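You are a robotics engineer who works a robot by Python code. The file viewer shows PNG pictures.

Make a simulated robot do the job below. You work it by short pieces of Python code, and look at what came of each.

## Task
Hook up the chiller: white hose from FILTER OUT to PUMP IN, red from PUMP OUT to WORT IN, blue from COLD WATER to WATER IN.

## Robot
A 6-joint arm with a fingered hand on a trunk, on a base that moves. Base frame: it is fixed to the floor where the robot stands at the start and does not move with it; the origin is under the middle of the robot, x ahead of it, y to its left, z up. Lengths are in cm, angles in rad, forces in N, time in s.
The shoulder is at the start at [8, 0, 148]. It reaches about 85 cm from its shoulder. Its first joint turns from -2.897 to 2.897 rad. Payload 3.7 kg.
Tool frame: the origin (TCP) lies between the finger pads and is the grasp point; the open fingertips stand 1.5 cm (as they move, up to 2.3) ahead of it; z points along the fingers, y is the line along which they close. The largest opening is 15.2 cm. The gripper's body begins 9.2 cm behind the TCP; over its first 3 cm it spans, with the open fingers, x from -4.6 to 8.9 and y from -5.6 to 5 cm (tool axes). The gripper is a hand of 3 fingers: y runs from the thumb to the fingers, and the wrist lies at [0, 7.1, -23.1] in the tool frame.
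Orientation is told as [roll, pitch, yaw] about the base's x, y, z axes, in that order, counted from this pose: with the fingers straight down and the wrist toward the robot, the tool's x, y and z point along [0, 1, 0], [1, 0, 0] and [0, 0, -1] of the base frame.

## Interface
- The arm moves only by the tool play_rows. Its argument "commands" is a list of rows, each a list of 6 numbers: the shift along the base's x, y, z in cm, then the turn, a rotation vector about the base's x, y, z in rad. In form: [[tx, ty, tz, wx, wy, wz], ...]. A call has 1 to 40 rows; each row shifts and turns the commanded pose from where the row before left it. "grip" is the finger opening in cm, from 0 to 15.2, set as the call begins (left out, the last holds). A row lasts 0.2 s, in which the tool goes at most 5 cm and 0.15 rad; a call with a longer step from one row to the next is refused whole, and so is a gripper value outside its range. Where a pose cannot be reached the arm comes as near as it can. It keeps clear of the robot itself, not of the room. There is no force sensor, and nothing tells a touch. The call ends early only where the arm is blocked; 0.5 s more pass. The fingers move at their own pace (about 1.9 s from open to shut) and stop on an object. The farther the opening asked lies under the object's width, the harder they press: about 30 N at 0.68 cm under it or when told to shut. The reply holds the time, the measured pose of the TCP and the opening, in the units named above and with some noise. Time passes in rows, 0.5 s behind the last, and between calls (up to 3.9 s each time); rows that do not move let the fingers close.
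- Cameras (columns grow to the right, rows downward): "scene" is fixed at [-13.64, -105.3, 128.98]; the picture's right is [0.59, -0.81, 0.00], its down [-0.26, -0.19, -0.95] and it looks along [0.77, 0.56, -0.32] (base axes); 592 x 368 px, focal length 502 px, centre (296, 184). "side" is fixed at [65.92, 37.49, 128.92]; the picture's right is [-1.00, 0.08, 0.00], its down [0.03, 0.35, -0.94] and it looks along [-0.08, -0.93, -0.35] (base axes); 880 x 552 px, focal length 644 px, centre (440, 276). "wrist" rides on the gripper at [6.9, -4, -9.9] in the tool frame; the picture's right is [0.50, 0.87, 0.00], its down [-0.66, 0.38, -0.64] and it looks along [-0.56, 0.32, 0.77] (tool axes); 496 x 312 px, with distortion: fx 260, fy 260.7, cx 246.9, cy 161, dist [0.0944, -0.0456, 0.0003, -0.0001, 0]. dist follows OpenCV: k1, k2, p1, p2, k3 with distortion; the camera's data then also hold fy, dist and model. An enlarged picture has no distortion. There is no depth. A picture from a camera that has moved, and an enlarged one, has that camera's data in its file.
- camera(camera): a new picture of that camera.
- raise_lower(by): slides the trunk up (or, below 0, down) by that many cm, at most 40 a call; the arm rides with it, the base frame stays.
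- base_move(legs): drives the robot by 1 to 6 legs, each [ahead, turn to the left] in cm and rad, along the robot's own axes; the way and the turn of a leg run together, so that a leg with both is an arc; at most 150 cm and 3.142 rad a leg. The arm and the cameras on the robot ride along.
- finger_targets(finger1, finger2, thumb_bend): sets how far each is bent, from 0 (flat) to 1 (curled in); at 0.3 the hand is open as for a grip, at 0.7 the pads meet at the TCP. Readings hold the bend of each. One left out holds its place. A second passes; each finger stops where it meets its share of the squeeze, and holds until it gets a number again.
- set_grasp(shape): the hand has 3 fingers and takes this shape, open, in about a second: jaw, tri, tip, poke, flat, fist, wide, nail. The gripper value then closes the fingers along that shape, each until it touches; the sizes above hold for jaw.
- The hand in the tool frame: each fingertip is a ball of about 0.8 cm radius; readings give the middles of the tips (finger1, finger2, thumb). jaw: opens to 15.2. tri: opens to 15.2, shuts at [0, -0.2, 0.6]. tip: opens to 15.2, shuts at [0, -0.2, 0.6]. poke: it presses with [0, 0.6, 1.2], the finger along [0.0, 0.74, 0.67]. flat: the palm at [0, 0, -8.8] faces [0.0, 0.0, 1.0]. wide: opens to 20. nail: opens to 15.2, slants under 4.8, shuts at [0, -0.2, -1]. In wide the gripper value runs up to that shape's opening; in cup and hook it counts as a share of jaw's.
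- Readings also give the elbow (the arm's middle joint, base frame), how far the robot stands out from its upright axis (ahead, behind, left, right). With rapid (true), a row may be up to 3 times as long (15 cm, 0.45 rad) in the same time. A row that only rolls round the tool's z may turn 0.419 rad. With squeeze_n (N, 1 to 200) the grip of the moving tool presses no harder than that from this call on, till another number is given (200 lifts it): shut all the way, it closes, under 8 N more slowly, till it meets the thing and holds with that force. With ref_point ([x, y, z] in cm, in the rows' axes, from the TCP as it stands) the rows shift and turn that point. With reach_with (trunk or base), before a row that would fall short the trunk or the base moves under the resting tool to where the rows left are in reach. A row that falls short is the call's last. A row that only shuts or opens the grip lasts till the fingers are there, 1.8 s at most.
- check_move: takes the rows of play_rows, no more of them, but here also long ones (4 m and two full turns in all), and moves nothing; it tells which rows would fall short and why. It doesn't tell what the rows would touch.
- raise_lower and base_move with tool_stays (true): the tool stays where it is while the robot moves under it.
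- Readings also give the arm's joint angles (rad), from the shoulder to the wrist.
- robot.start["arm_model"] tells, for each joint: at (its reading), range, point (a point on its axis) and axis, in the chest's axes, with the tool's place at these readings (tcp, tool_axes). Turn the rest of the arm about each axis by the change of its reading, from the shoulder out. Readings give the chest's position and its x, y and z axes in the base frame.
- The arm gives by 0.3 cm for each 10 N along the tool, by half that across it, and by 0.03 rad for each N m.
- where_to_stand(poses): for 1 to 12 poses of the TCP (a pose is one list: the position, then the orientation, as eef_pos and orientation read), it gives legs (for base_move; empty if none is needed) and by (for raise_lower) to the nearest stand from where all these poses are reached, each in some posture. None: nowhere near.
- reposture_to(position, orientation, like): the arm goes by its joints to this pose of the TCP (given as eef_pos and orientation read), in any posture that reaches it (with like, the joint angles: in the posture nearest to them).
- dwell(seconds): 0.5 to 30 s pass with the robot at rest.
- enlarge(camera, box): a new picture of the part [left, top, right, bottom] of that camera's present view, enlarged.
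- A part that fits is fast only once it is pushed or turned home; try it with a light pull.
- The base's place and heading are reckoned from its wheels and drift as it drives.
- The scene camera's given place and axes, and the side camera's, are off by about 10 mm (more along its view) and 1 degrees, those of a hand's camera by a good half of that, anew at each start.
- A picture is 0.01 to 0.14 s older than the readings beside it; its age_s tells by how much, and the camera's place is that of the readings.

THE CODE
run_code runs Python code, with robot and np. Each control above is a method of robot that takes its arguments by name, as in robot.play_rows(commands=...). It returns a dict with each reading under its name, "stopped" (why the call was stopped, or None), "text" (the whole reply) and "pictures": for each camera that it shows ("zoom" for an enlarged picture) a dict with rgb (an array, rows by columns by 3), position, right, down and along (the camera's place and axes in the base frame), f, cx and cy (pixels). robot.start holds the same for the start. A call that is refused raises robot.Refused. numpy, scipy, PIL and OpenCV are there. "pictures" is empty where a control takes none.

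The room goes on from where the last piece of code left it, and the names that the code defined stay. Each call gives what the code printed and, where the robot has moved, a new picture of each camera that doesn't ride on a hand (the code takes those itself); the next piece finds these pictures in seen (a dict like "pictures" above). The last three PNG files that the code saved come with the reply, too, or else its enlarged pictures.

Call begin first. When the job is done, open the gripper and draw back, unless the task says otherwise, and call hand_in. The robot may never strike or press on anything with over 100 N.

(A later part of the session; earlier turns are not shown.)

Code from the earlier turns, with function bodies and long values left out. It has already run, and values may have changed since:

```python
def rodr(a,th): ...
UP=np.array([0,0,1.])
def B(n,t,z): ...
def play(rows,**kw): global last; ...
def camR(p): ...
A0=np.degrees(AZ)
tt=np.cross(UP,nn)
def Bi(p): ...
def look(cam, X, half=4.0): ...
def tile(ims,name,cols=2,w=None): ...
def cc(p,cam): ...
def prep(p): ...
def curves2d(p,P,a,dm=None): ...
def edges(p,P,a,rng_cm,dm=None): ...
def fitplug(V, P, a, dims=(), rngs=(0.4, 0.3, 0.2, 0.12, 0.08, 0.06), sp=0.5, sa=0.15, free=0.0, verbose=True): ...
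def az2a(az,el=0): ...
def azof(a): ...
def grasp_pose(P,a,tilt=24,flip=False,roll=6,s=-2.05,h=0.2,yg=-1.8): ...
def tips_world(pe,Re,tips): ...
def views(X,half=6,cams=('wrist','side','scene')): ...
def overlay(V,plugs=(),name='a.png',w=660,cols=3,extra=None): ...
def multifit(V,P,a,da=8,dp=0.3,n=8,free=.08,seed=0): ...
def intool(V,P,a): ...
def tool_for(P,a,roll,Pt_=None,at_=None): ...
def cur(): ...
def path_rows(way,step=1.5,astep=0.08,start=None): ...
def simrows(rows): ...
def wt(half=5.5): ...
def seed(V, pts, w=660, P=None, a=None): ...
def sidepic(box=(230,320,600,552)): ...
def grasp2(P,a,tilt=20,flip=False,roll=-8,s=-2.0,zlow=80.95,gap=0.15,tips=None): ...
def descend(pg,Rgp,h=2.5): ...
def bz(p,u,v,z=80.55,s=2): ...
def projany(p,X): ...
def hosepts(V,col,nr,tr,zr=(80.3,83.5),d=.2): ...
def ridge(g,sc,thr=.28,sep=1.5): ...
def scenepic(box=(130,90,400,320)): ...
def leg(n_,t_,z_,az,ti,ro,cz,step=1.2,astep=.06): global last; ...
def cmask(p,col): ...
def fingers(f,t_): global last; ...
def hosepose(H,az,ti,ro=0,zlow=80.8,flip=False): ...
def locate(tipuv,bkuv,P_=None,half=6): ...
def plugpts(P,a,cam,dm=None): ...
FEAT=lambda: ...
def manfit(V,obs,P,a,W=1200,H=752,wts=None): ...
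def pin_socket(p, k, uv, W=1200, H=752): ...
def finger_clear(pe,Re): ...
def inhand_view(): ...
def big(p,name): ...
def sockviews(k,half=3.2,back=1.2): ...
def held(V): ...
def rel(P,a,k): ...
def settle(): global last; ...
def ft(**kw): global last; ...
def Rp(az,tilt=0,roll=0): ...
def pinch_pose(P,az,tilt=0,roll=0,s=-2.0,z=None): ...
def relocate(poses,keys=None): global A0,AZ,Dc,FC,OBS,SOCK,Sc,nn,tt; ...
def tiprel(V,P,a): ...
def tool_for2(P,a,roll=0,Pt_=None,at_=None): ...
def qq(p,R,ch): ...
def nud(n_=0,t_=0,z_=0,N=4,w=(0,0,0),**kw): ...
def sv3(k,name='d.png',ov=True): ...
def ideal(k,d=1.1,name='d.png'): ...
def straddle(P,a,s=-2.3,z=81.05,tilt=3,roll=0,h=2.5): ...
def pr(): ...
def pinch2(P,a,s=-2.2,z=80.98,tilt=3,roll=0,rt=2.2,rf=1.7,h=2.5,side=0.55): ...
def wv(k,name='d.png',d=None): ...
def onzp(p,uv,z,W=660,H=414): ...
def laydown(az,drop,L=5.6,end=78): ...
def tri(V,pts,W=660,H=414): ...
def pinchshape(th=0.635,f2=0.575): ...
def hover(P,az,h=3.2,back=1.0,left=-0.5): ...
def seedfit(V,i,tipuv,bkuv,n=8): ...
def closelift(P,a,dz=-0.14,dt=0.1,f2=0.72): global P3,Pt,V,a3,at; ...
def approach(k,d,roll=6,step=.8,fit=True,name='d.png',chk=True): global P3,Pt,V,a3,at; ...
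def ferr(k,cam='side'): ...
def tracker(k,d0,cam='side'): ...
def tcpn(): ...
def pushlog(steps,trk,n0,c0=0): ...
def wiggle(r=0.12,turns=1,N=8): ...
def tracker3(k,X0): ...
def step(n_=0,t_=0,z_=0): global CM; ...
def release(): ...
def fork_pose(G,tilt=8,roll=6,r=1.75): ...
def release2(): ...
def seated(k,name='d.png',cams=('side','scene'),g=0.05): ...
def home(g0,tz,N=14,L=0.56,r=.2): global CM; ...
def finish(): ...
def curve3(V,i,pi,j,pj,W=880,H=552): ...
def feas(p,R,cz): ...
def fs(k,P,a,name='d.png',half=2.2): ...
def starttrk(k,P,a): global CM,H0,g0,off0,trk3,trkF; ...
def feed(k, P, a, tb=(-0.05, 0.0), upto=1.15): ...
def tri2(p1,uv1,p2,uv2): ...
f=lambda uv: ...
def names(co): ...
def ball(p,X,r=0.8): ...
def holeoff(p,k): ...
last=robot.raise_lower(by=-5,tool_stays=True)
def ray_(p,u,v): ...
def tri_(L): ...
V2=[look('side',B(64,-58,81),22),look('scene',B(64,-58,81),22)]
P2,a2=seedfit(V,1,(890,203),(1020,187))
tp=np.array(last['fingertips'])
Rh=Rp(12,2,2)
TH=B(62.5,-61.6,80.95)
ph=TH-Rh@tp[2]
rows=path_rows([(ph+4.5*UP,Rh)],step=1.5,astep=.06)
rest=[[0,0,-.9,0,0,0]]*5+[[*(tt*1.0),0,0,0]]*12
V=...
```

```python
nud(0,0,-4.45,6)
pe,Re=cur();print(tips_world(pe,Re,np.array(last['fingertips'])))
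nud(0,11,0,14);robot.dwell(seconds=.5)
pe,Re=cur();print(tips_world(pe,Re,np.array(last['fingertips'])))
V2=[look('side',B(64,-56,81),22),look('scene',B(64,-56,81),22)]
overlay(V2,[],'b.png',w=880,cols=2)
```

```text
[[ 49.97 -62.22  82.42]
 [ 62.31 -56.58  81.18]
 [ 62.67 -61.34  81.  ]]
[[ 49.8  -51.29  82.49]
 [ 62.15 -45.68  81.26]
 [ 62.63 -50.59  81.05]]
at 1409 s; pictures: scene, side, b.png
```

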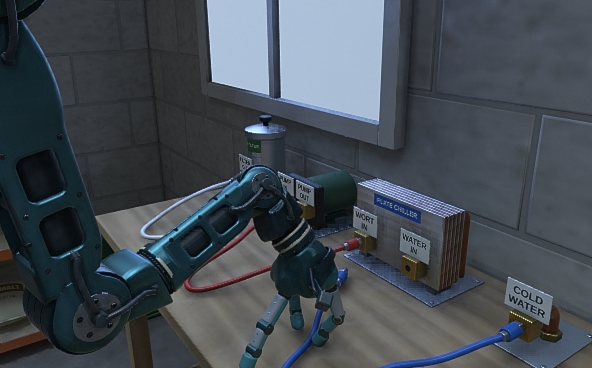

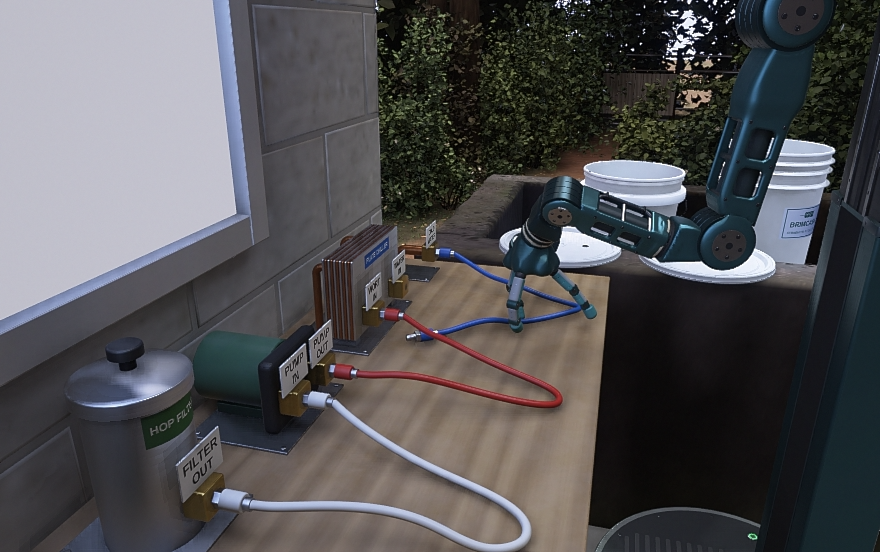

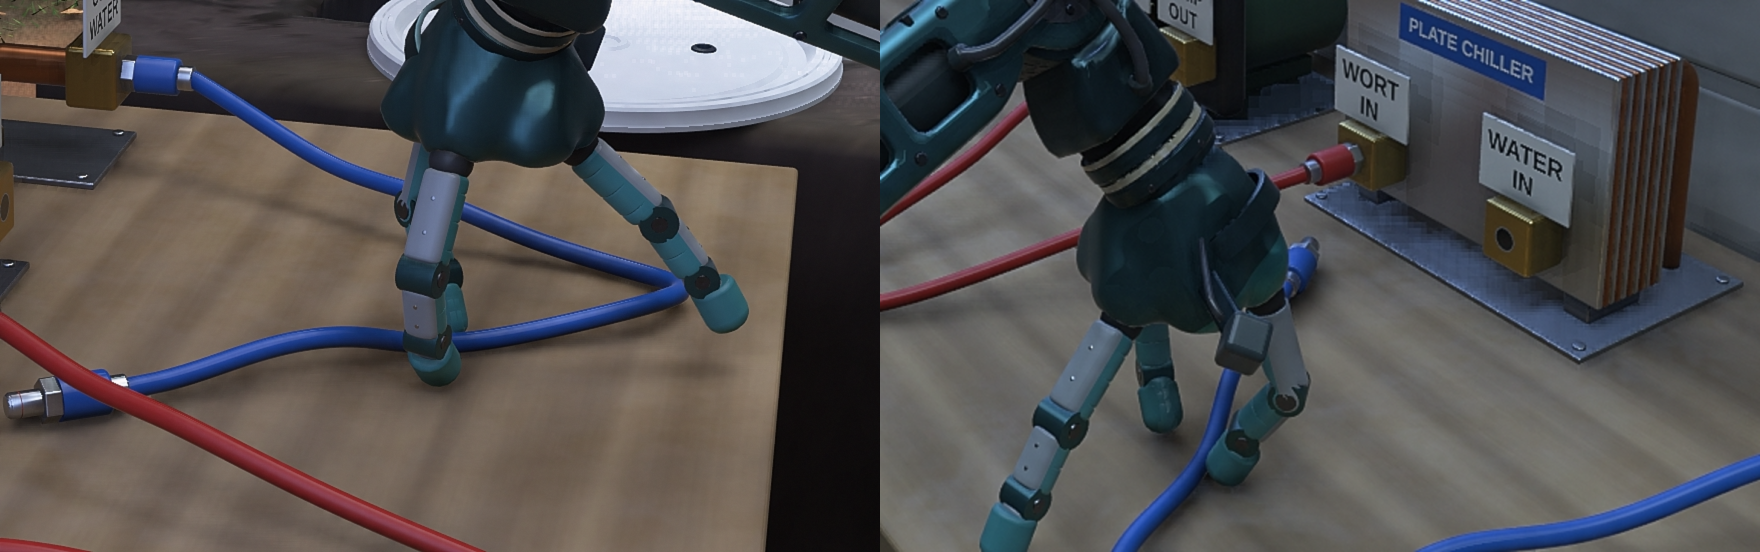

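```python
nud(0,-1,0,2);nud(0,0,5,4)
V2=[look('side',B(70,-44,81),16),look('scene',B(70,-44,81),16)]
overlay(V2,[],'b.png',w=880,cols=2)
g,sc=hosepts(V2,'blue',(55,84),(-58,-30));r_=ridge(g,sc,thr=.22);print(r_[np.argsort(r_[:,0])].round(2))
g,sc=hosepts(V2,'red',(60,84),(-40,-20),zr=(80.3,86.5));r_=ridge(g,sc,thr=.22);print(r_[np.argsort(r_[:,0])].round(2))
```

```text
[[ 55.2  -53.2   81.95   0.23]
 [ 55.4  -55.6   80.9    0.23]
 [ 55.6  -57.    80.3    0.23]
 [ 56.4  -54.4   81.2    0.23]
 [ 57.4  -56.2   83.15   0.45]
 [ 58.   -55.8   80.3    0.23]
 [ 58.4  -53.8   81.05   0.47]
 [ 59.   -56.4   83.45   0.36]
 [ 59.8  -55.    80.3    0.23]
 [ 60.6  -53.6   80.75   0.45]
 [ 62.6  -53.2   80.6    0.46]
 [ 64.6  -52.8   80.6    0.47]
 [ 66.   -52.2   80.75   0.42]
 [ 67.4  -51.6   81.2    0.46]
 [ 68.6  -50.8   81.65   0.41]
 [ 70.   -50.2   81.95   0.47]
 [ 71.8  -49.4   82.1    0.47]
 [ 74.4  -48.2   81.8    0.47]
 [ 76.   -47.4   81.5    0.46]
 [ 78.   -46.2   81.2    0.47]
 [ 78.2  -44.6   81.8    0.4 ]
 [ 79.2  -41.8   82.55   0.37]
 [ 79.4  -43.8   81.35   0.5 ]
 [ 79.8  -44.8   80.3    0.48]
 [ 80.4  -42.6   81.8    0.26]]
[[ 60.   -29.6   80.6    0.24]
 [ 60.2  -27.4   81.95   0.24]
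 [ 60.4  -20.4   86.15   0.22]
 [ 60.4  -23.2   84.5    0.23]
 [ 60.6  -25.6   83.15   0.24]
 [ 60.6  -21.8   85.4    0.23]
 [ 61.4  -26.8   82.7    0.23]
 [ 61.6  -28.4   81.8    0.46]
 [ 62.2  -25.2   83.9    0.23]
 [ 62.8  -23.8   84.95   0.22]
 [ 63.   -22.4   85.85   0.22]
 [ 63.   -26.    80.3    0.23]
 [ 64.   -29.    82.25   0.46]
 [ 64.4  -24.    85.4    0.23]
 [ 64.6  -26.    80.3    0.22]
 [ 64.8  -22.8   86.3    0.22]
 [ 65.6  -29.    82.4    0.28]
 [ 66.2  -24.2   86.     0.23]
 [ 66.8  -29.8   82.85   0.45]
 [ 66.8  -25.6   85.4    0.23]
 [ 68.4  -30.2   83.3    0.35]
 [ 68.6  -25.8   86.     0.23]
 [ 69.2  -27.2   85.4    0.23]
 [ 70.4  -20.4   82.7    0.25]
 [ 71.   -28.6   85.25   0.24]
 [ 71.2  -27.2   86.15   0.23]
 [ 71.6  -21.2   82.25   0.25]
 [ 71.8  -24.8   80.3    0.26]
 [ 72.8  -29.6   85.25   0.24]
 [ 73.   -20.8   82.7    0.25]
 [ 73.   -28.2   86.15   0.23]
 [ 74.4  -22.4   81.8    0.25]
 [ 74.4  -28.8   86.3    0.22]
 [ 74.6  -30.2   85.55   0.24]
 [ 74.6  -20.8   82.7    0.25]
 [ 75.8  -31.6   85.25   0.25]
 [ 76.2  -22.    81.95   0.25]
 [ 76.2  -30.4   86.3    0.24]
 [ 76.6  -20.2   82.85   0.25]
 [ 77.2  -32.6   85.4    0.25]
 [ 77.4  -22.8   81.35   0.25]
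 [ 77.6  -31.4   86.45   0.24]
 [ 78.2  -20.2   82.7    0.24]
 [ 78.2  -21.6   81.95   0.25]
 [ 78.6  -33.6   85.55   0.24]
 [ 78.8  -32.4   86.45   0.23]
 [ 79.2  -22.8   81.05   0.25]
 [ 80.   -35.4   85.25   0.25]
 [ 80.6  -32.    86.45   0.25]
 [ 82.   -35.4   84.8    0.39]
 [ 82.   -34.4   86.3    0.25]
 [ 82.   -32.6   86.15   0.25]
 [ 82.2  -36.8   85.4    0.22]
 [ 83.4  -34.8   85.4    0.25]
 [ 83.8  -36.6   84.95   0.25]]
at 1411 s; pictures: scene, side, b.png
```

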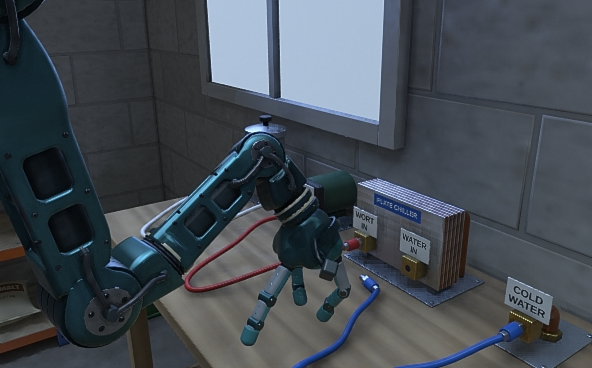

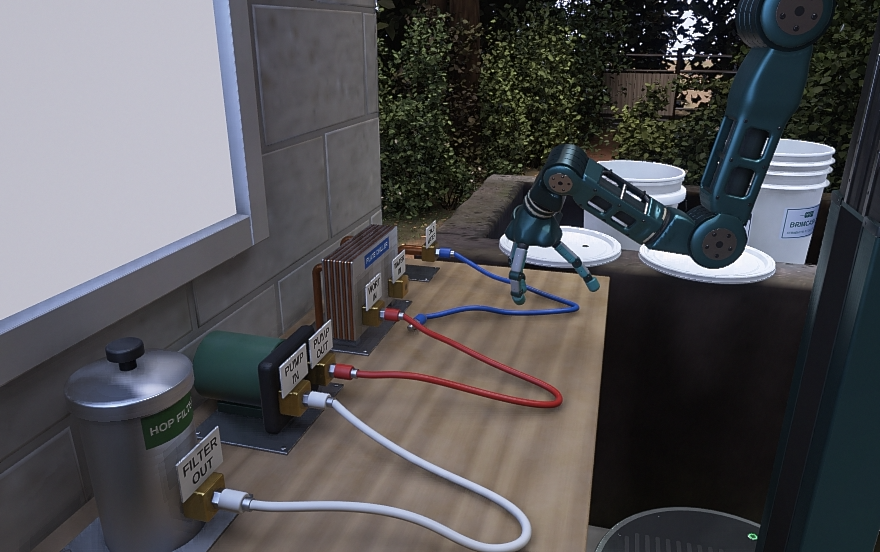

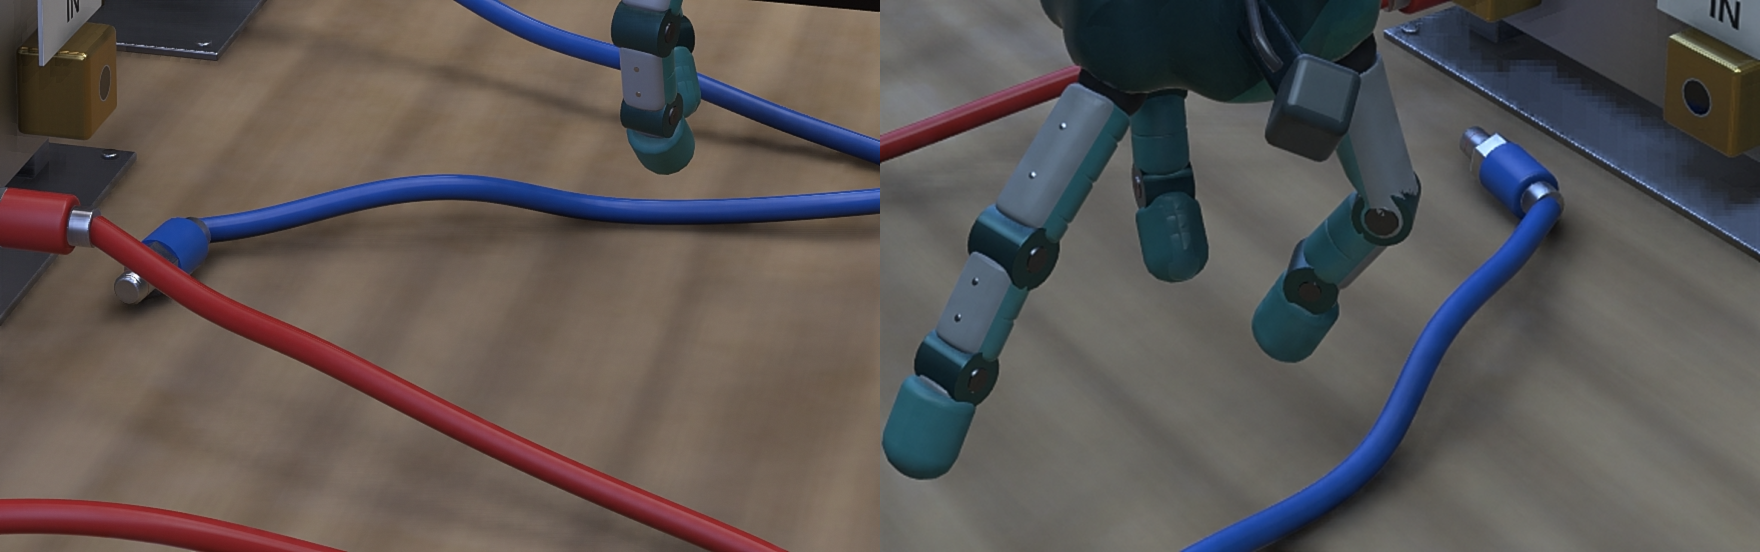

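```python
ft(thumb_bend=0.662);settle();pr()
Hh=B(70.6,-49.95,82.0)
r=pinch2(Hh,az2a(25),s=0,z=81.75,tilt=2,roll=2,rt=1.6,rf=0.95,h=3,side=0.6)
V=views(Hh,4.5);overlay(V,[],'a.png')
```

```text
bend [0.03, 0.57, 0.66] f2 r 3.43 z 0.61  th r 1.55 z 0.55  gap 4.41 [[-2.96, 1.74, 0.61], [-0.03, -1.55, 0.55]]
sim ok: rows 8 min margin 0.38 elbow z 99.5 q [-0.12  0.28  1.7  -0.48 -1.47 -2.34]
dz -8.4 off [-0.01  0.26  0.07]
[[ 58.85 -52.92  83.24]
 [ 70.66 -46.26  81.97]
 [ 71.04 -50.64  81.84]]
at 1416 s; pictures: scene, side, a.png
```

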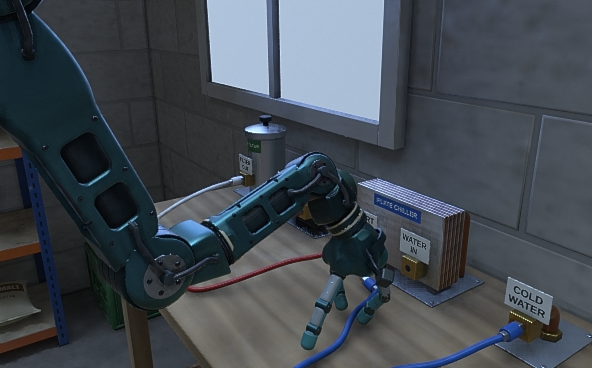

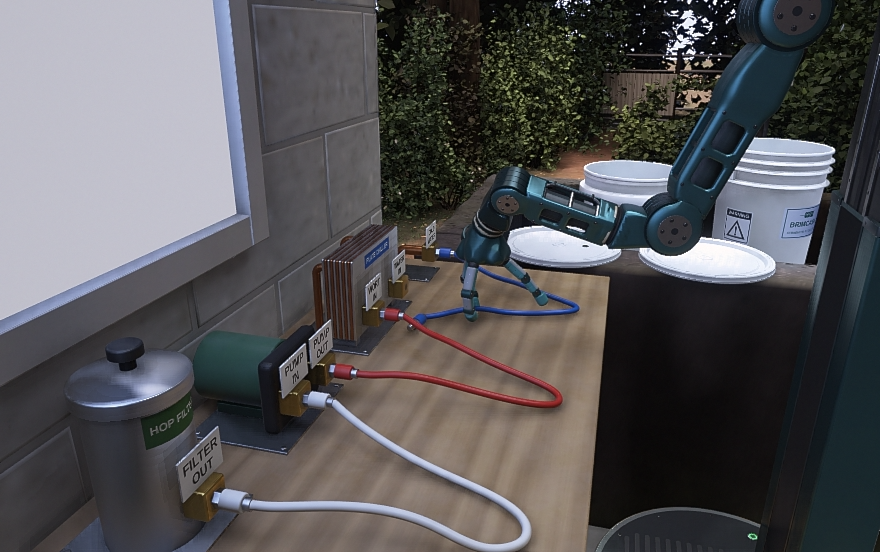

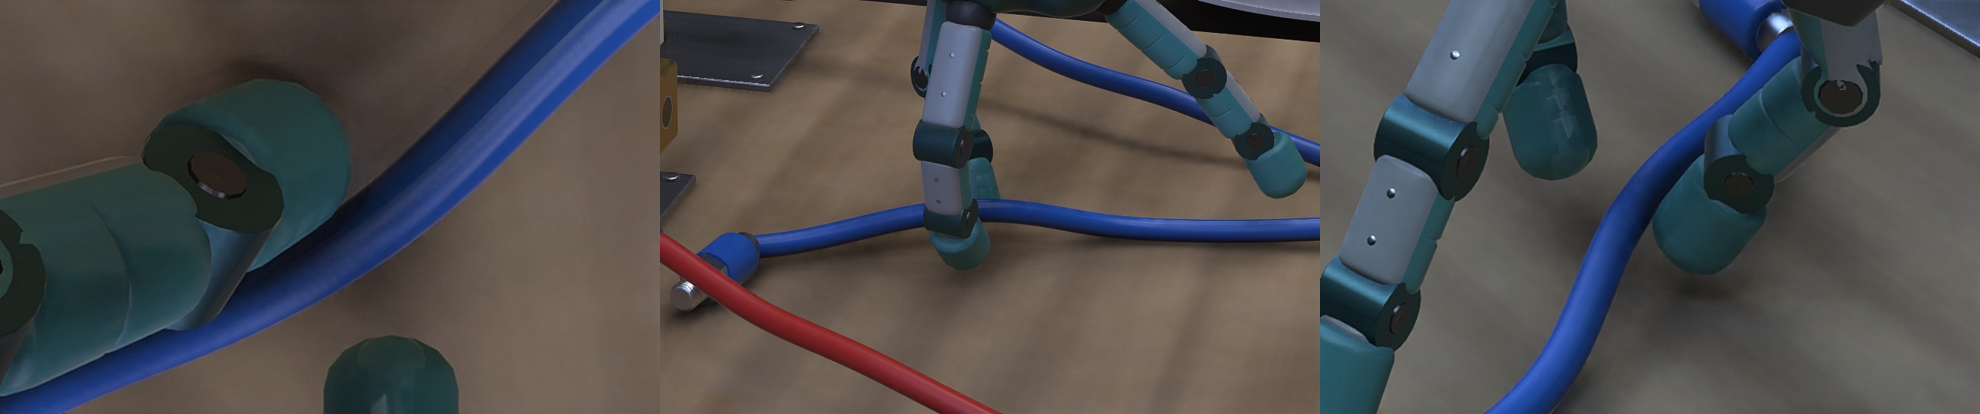

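```python
nud(0,0,-0.15,2)
ft(finger2=0.72);settle();pr()
nud(-4,-0.6,0,6);nud(-3,1.5,0,5);pr()
V2=[look('side',B(68,-50,81),16),look('scene',B(68,-50,81),16)]
overlay(V2,[],'b.png',w=880,cols=2)
```

```text
bend [0.03, 0.69, 0.66] f2 r 1.01 z 0.56  th r 1.73 z 0.73  gap 2.42 [[-0.87, 0.52, 0.56], [0.01, -1.73, 0.73]]
bend [0.03, 0.68, 0.66] f2 r 1.16 z 0.69  th r 1.83 z 0.71  gap 2.64 [[-0.99, 0.61, 0.69], [0.01, -1.83, 0.71]]
at 1422 s; pictures: scene, side, b.png
```

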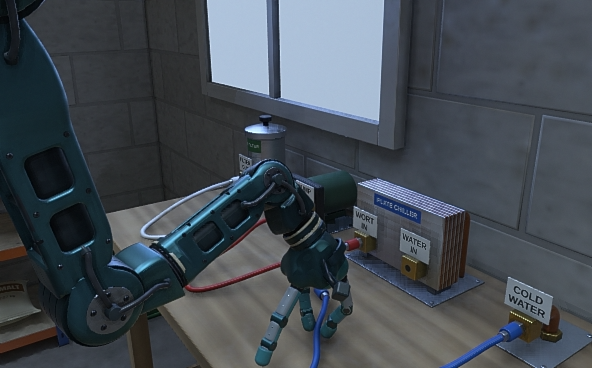

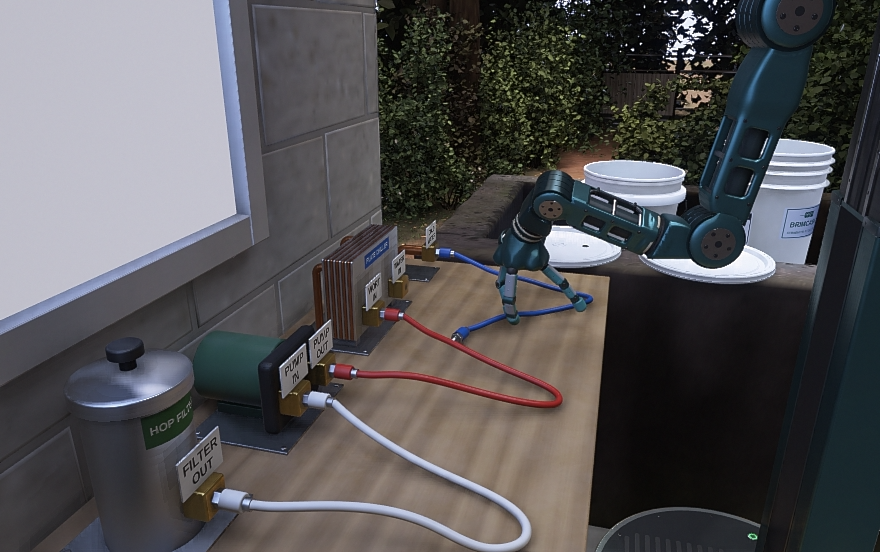

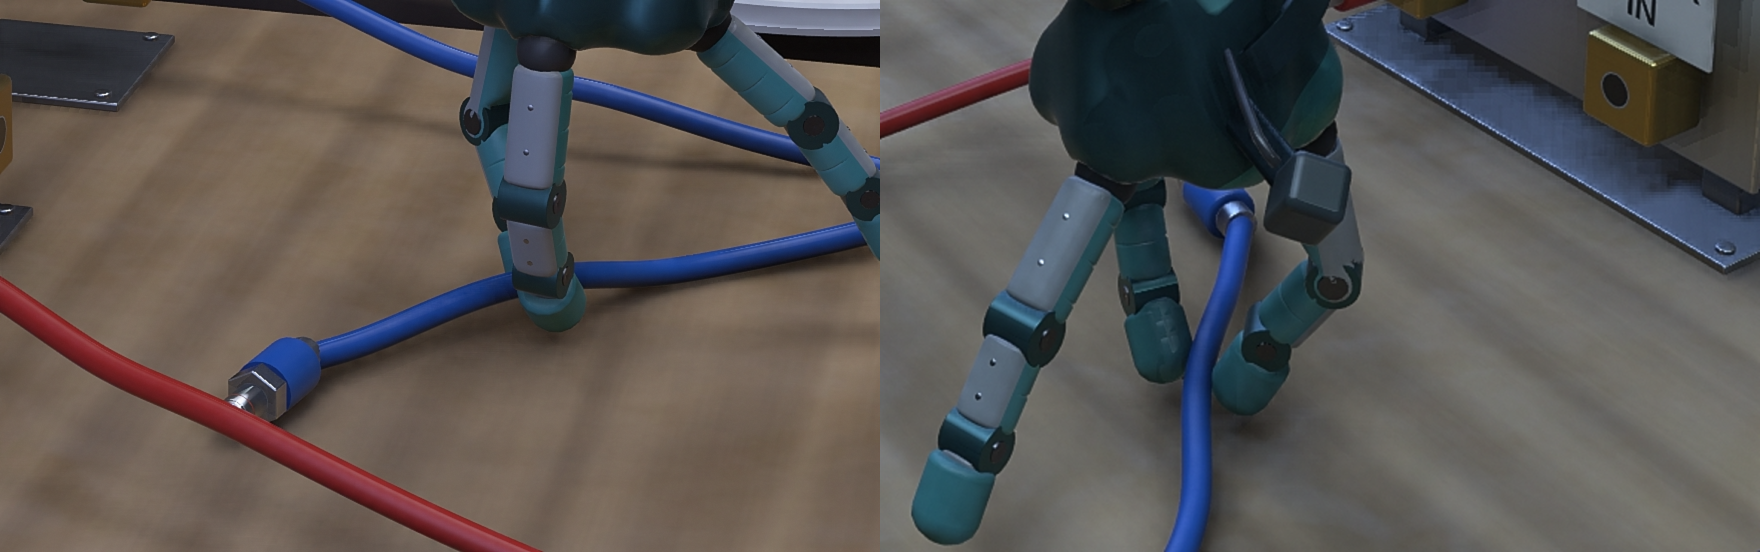

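```python
pe,Re=cur();tp=np.array(last['fingertips']);M=pe+Re@(tp[1]+tp[2])/2;print(Bi(M))
Rn=rodr(UP,-np.radians(28))@Re;Mn=B(63.0,-50.0,81.4);pn=Mn-Rn@(tp[1]+tp[2])/2
rows=path_rows([(pn,Rn)],step=.5,astep=.05)
if simrows(rows):
    play(rows);pr()
    V2=[look('side',B(68,-50,81),16),look('scene',B(68,-50,81),16)]
    ft(finger2=0.575,thumb_bend=0.635);settle();nud(0,0,5,4)
    V3=[look('side',B(68,-50,81),16),look('scene',B(68,-50,81),16)]
    overlay(V2+V3,[],'b.png',w=880,cols=2)
```

```text
[ 63.64 -48.94  81.78]
sim ok: rows 10 min margin 0.27 elbow z 99.4 q [-0.22  0.12  1.79 -0.68 -1.73 -1.84]
bend [0.03, 0.68, 0.65] f2 r 1.16 z 0.69  th r 2.03 z 0.71  gap 2.83 [[-0.99, 0.61, 0.69], [0.02, -2.03, 0.71]]
at 1428 s; pictures: scene, side, b.png
```

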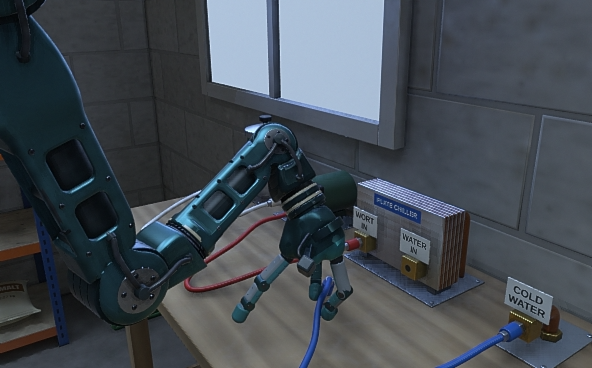

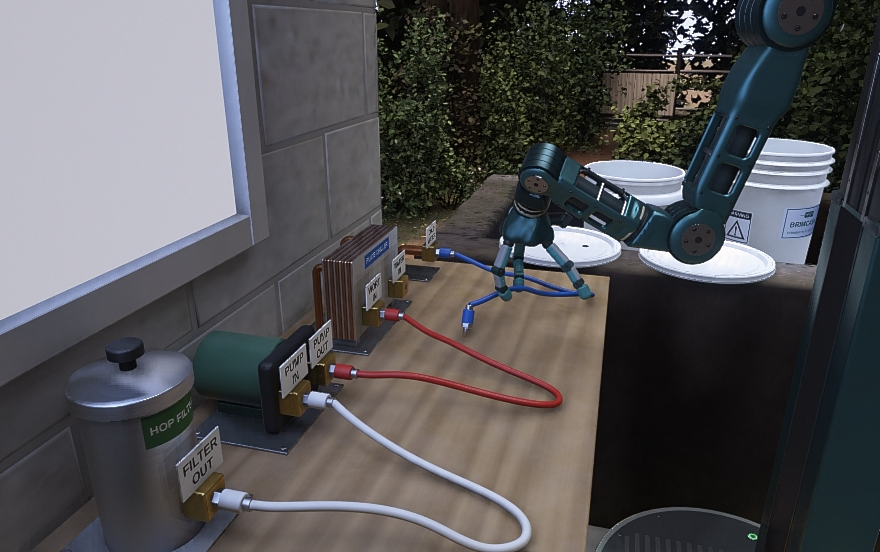

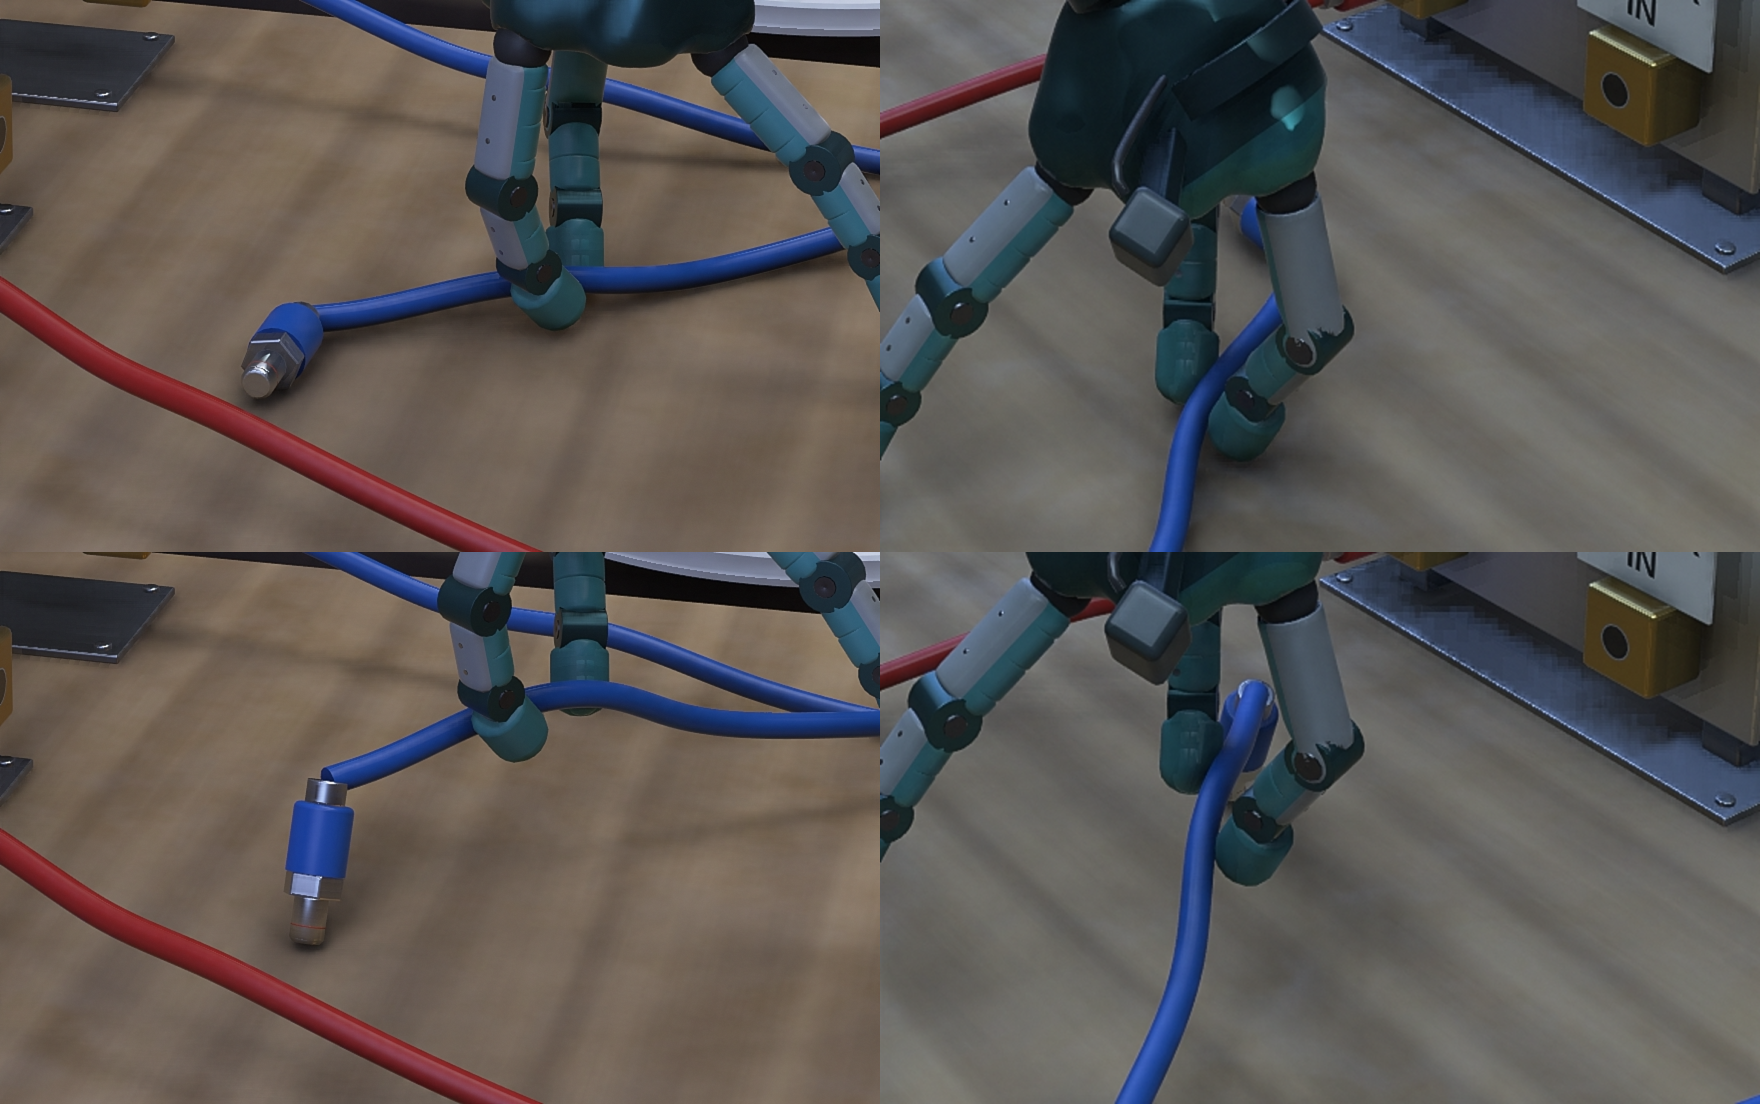

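```python
pr();pe,Re=cur();print(tips_world(pe,Re,np.array(last['fingertips'])))
V=views(B(69,-46,83),6);overlay(V,[],'a.png')
print(Bi(onzp(V3[0],(308,936-552),80.35,880,552)))
```

```text
bend [0.03, 0.58, 0.63] f2 r 3.12 z 0.70  th r 2.29 z 0.76  gap 4.75 [[-2.7, 1.56, 0.7], [0.08, -2.29, 0.76]]
[[ 51.08 -47.39  87.71]
 [ 64.45 -47.26  86.34]
 [ 63.07 -51.8   86.07]]
[ 70.83 -41.23  80.35]
at 1428 s; pictures: a.png
```

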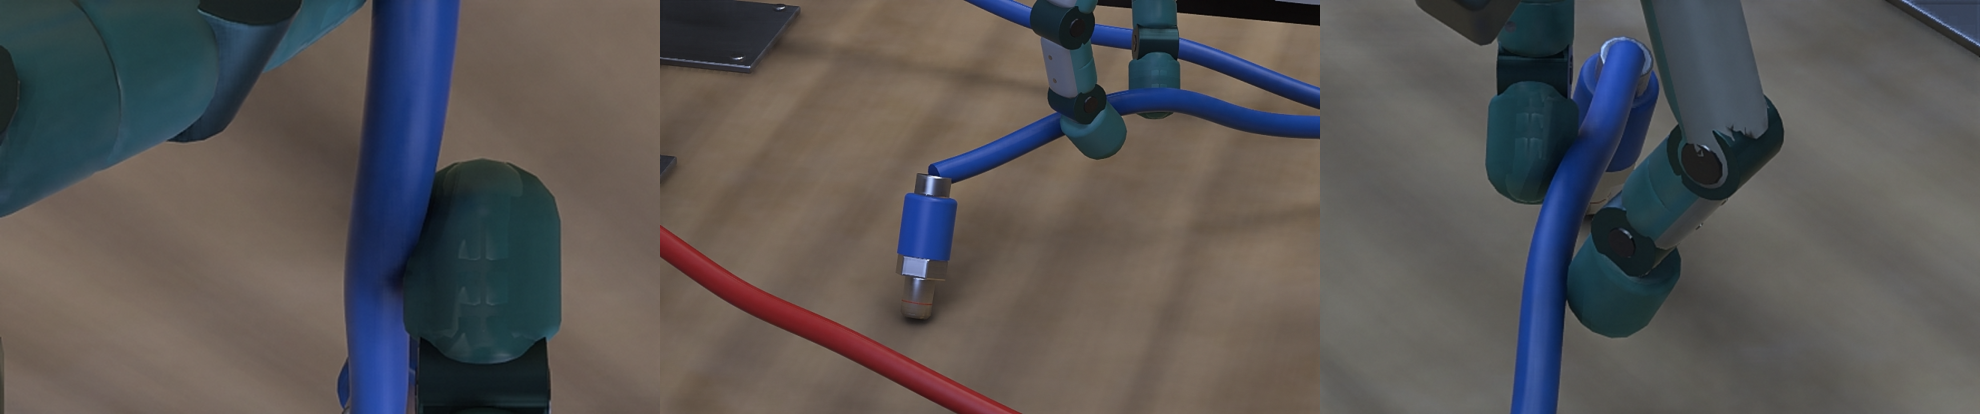

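```python
ft(finger2=0.72,thumb_bend=0.66);settle();pr()
nud(0,0,1.3,3);pr()
V=views(B(69,-46,83),6);overlay(V,[],'a.png')
```

```text
bend [0.03, 0.69, 0.65] f2 r 1.12 z 0.64  th r 1.95 z 0.64  gap 2.70 [[-0.95, 0.59, 0.64], [-0.03, -1.95, 0.64]]
bend [0.03, 0.69, 0.65] f2 r 0.93 z 0.65  th r 1.95 z 0.64  gap 2.64 [[-0.73, 0.6, 0.65], [-0.03, -1.95, 0.64]]
at 1431 s; pictures: scene, side, a.png
```

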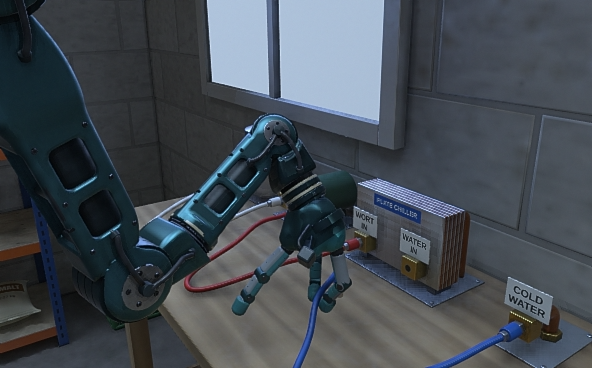

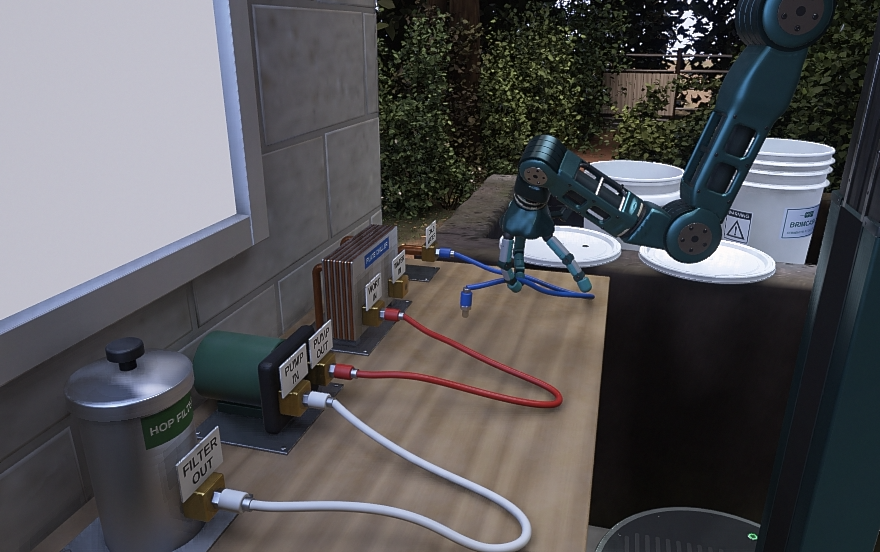

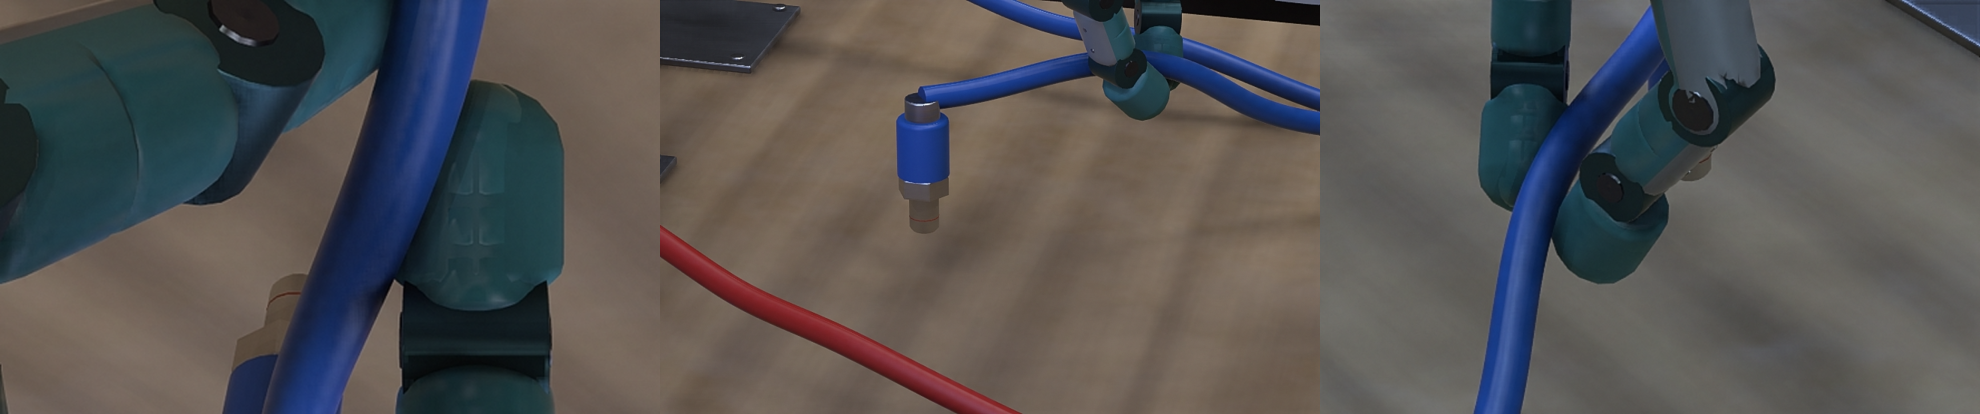

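```python
s_=V[1]['rgb'].shape[1]/660
def tri660(L):
    A=np.zeros((3,3));b=np.zeros(3)
    for p,(u,v) in L:
        s=p['rgb'].shape[1]/660;o,d=ray_(p,(u%660)*s,v*s);M=np.eye(3)-np.outer(d,d);A+=M;b+=M@o
    return np.linalg.solve(A,b)
T_=tri660([(V[0],(288,286)),(V[1],(924,226)),(V[2],(1694,168))]);print(Bi(T_))
d=B(79.0,-48.6,Bi(T_)[2])-T_;print(Bi(d))
rows=[[*(d/16),0,0,0]]*16
if simrows(rows):
    play(rows);last=robot.dwell(seconds=1);pr()
    V=views(B(76,-48.6,83),6);overlay(V,[],'a.png')
```

```text
[ 71.46 -44.65  82.51]
[ 7.54 -3.95  0.  ]
sim ok: rows 16 min margin 0.11 elbow z 100.2 q [-0.09  0.36  1.68 -0.66 -1.75 -2.03]
bend [0.03, 0.71, 0.66] f2 r 0.63 z 0.44  th r 1.66 z 0.68  gap 2.04 [[-0.55, 0.31, 0.44], [-0.07, -1.66, 0.68]]
at 1437 s; pictures: scene, side, a.png
```

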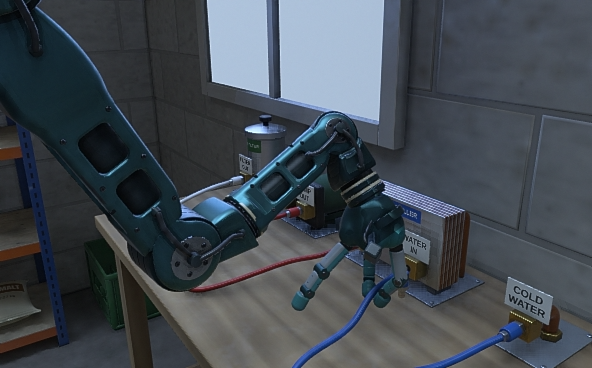

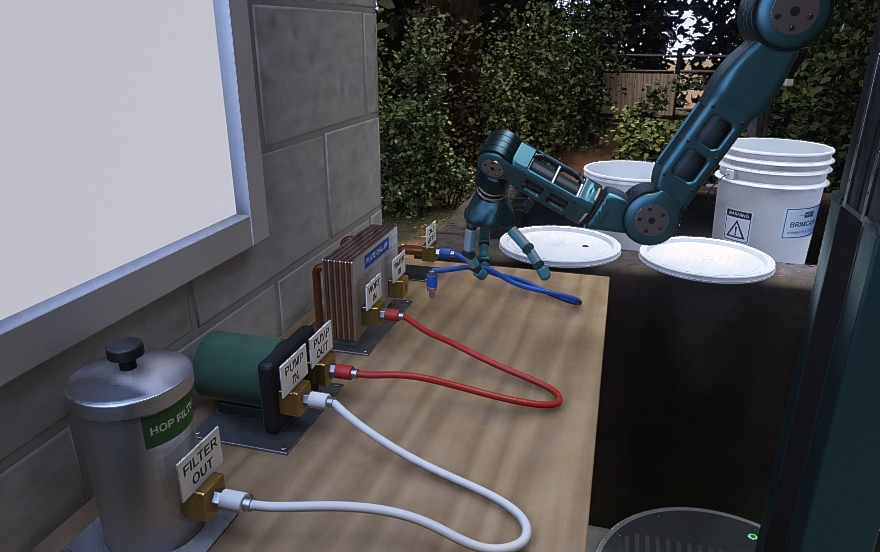

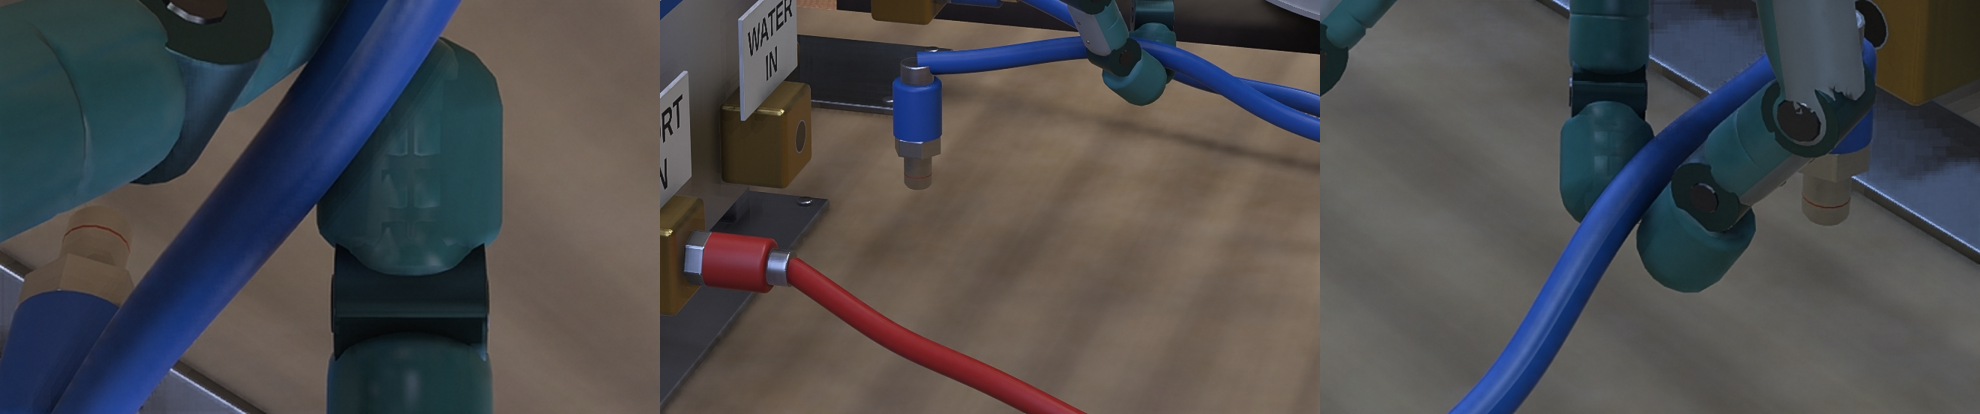

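```python
T_=tri660([(V[0],(96,226)),(V[1],(917,182)),(V[2],(1824,212))]);print(Bi(T_))
pe,Re=cur();tw=tips_world(pe,Re,np.array(last['fingertips']));print(tw)
drop=Bi(T_)[2]-80.05
rows=laydown(0,drop,end=55);tot=np.sum(rows,0)[:3];print(Bi(tot),tw[1:,2].min()+tot[2])
if tw[1:,2].min()+tot[2]>80.9 and simrows(rows):
    play(rows);pr()
    V=views(B(76,-49,82),6);overlay(V,[],'a.png')
```

```text
[ 79.79 -50.93  82.74]
[[ 58.64 -51.37  89.07]
 [ 70.37 -53.15  87.8 ]
 [ 70.55 -55.17  87.5 ]]
[-4.59  0.   -5.08] 82.42210601356062
sim ok: rows 11 min margin 0.27 elbow z 100.3 q [-0.09  0.19  1.74 -0.65 -1.67 -1.96]
bend [0.03, 0.71, 0.66] f2 r 0.63 z 0.44  th r 1.66 z 0.68  gap 2.04 [[-0.55, 0.31, 0.44], [-0.07, -1.66, 0.68]]
at 1440 s; pictures: scene, side, a.png
```

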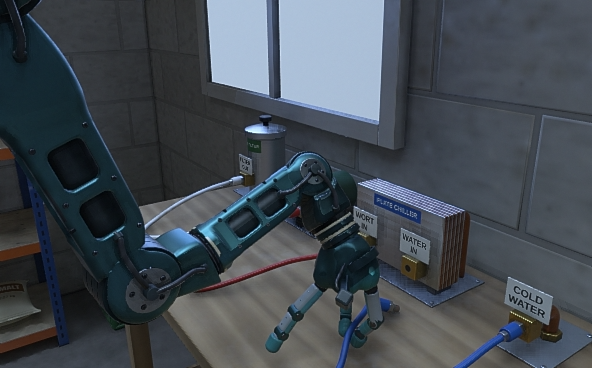

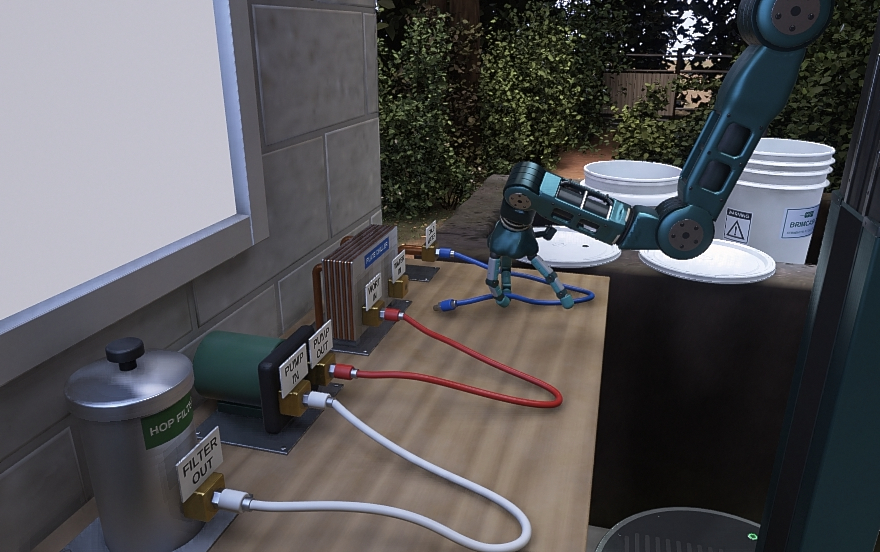

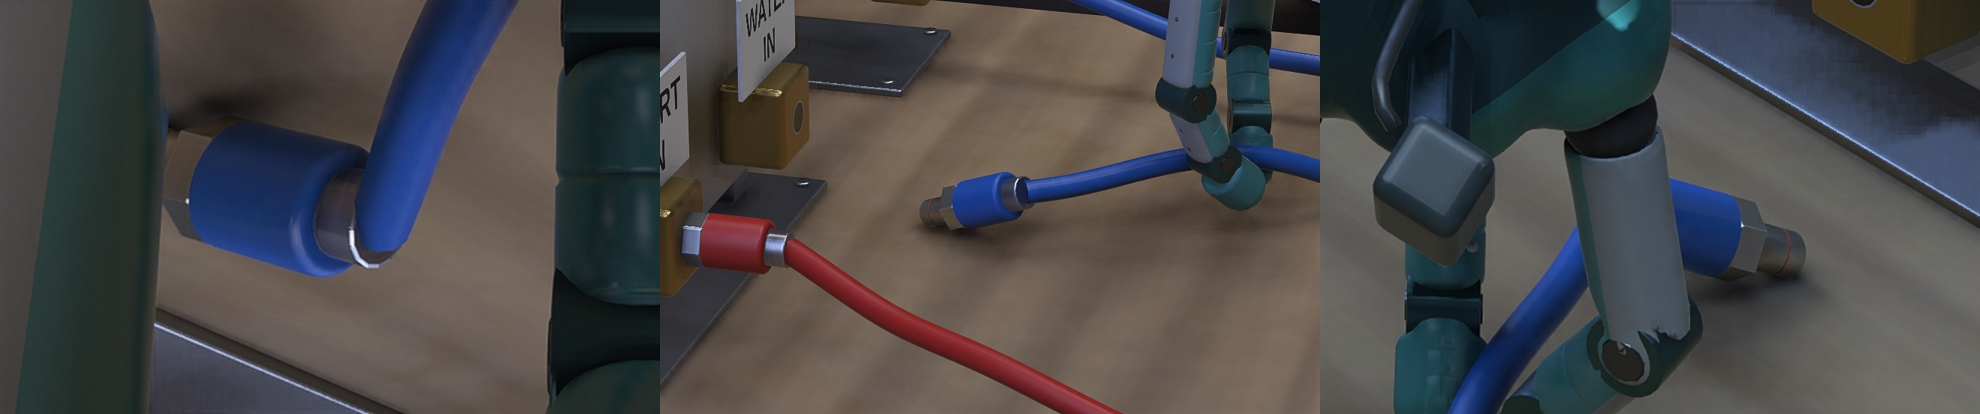

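```python
E_=tri660([(V[0],(376,222)),(V[1],(1026,190))]);T_=tri660([(V[1],(925,212)),(V[2],(1798,252))]);print(Bi(E_),Bi(T_))
dt_=Bi(T_)[1]-Bi(E_)[1]
nud(-0.3,dt_*0.9,-0.3,5);nud(-0.5,0,-1.0,3)
Va=views(B(76,-50,82),6)
ft(finger2=0.5,thumb_bend=0.5);settle();pr()
Vb=views(B(76,-50,82),6)
nud(0,0,5,4)
V=views(B(76,-50,82),6);overlay(Va+Vb+V,[],'a.png')
```

```text
[ 74.48 -49.12  82.87] [ 79.35 -51.03  80.51]
bend [0.03, 0.5, 0.5] f2 r 4.61 z 0.57  th r 4.46 z 0.45  gap 7.84 [[-4.03, 2.25, 0.57], [0.03, -4.46, 0.45]]
at 1446 s; pictures: scene, side, a.png
```

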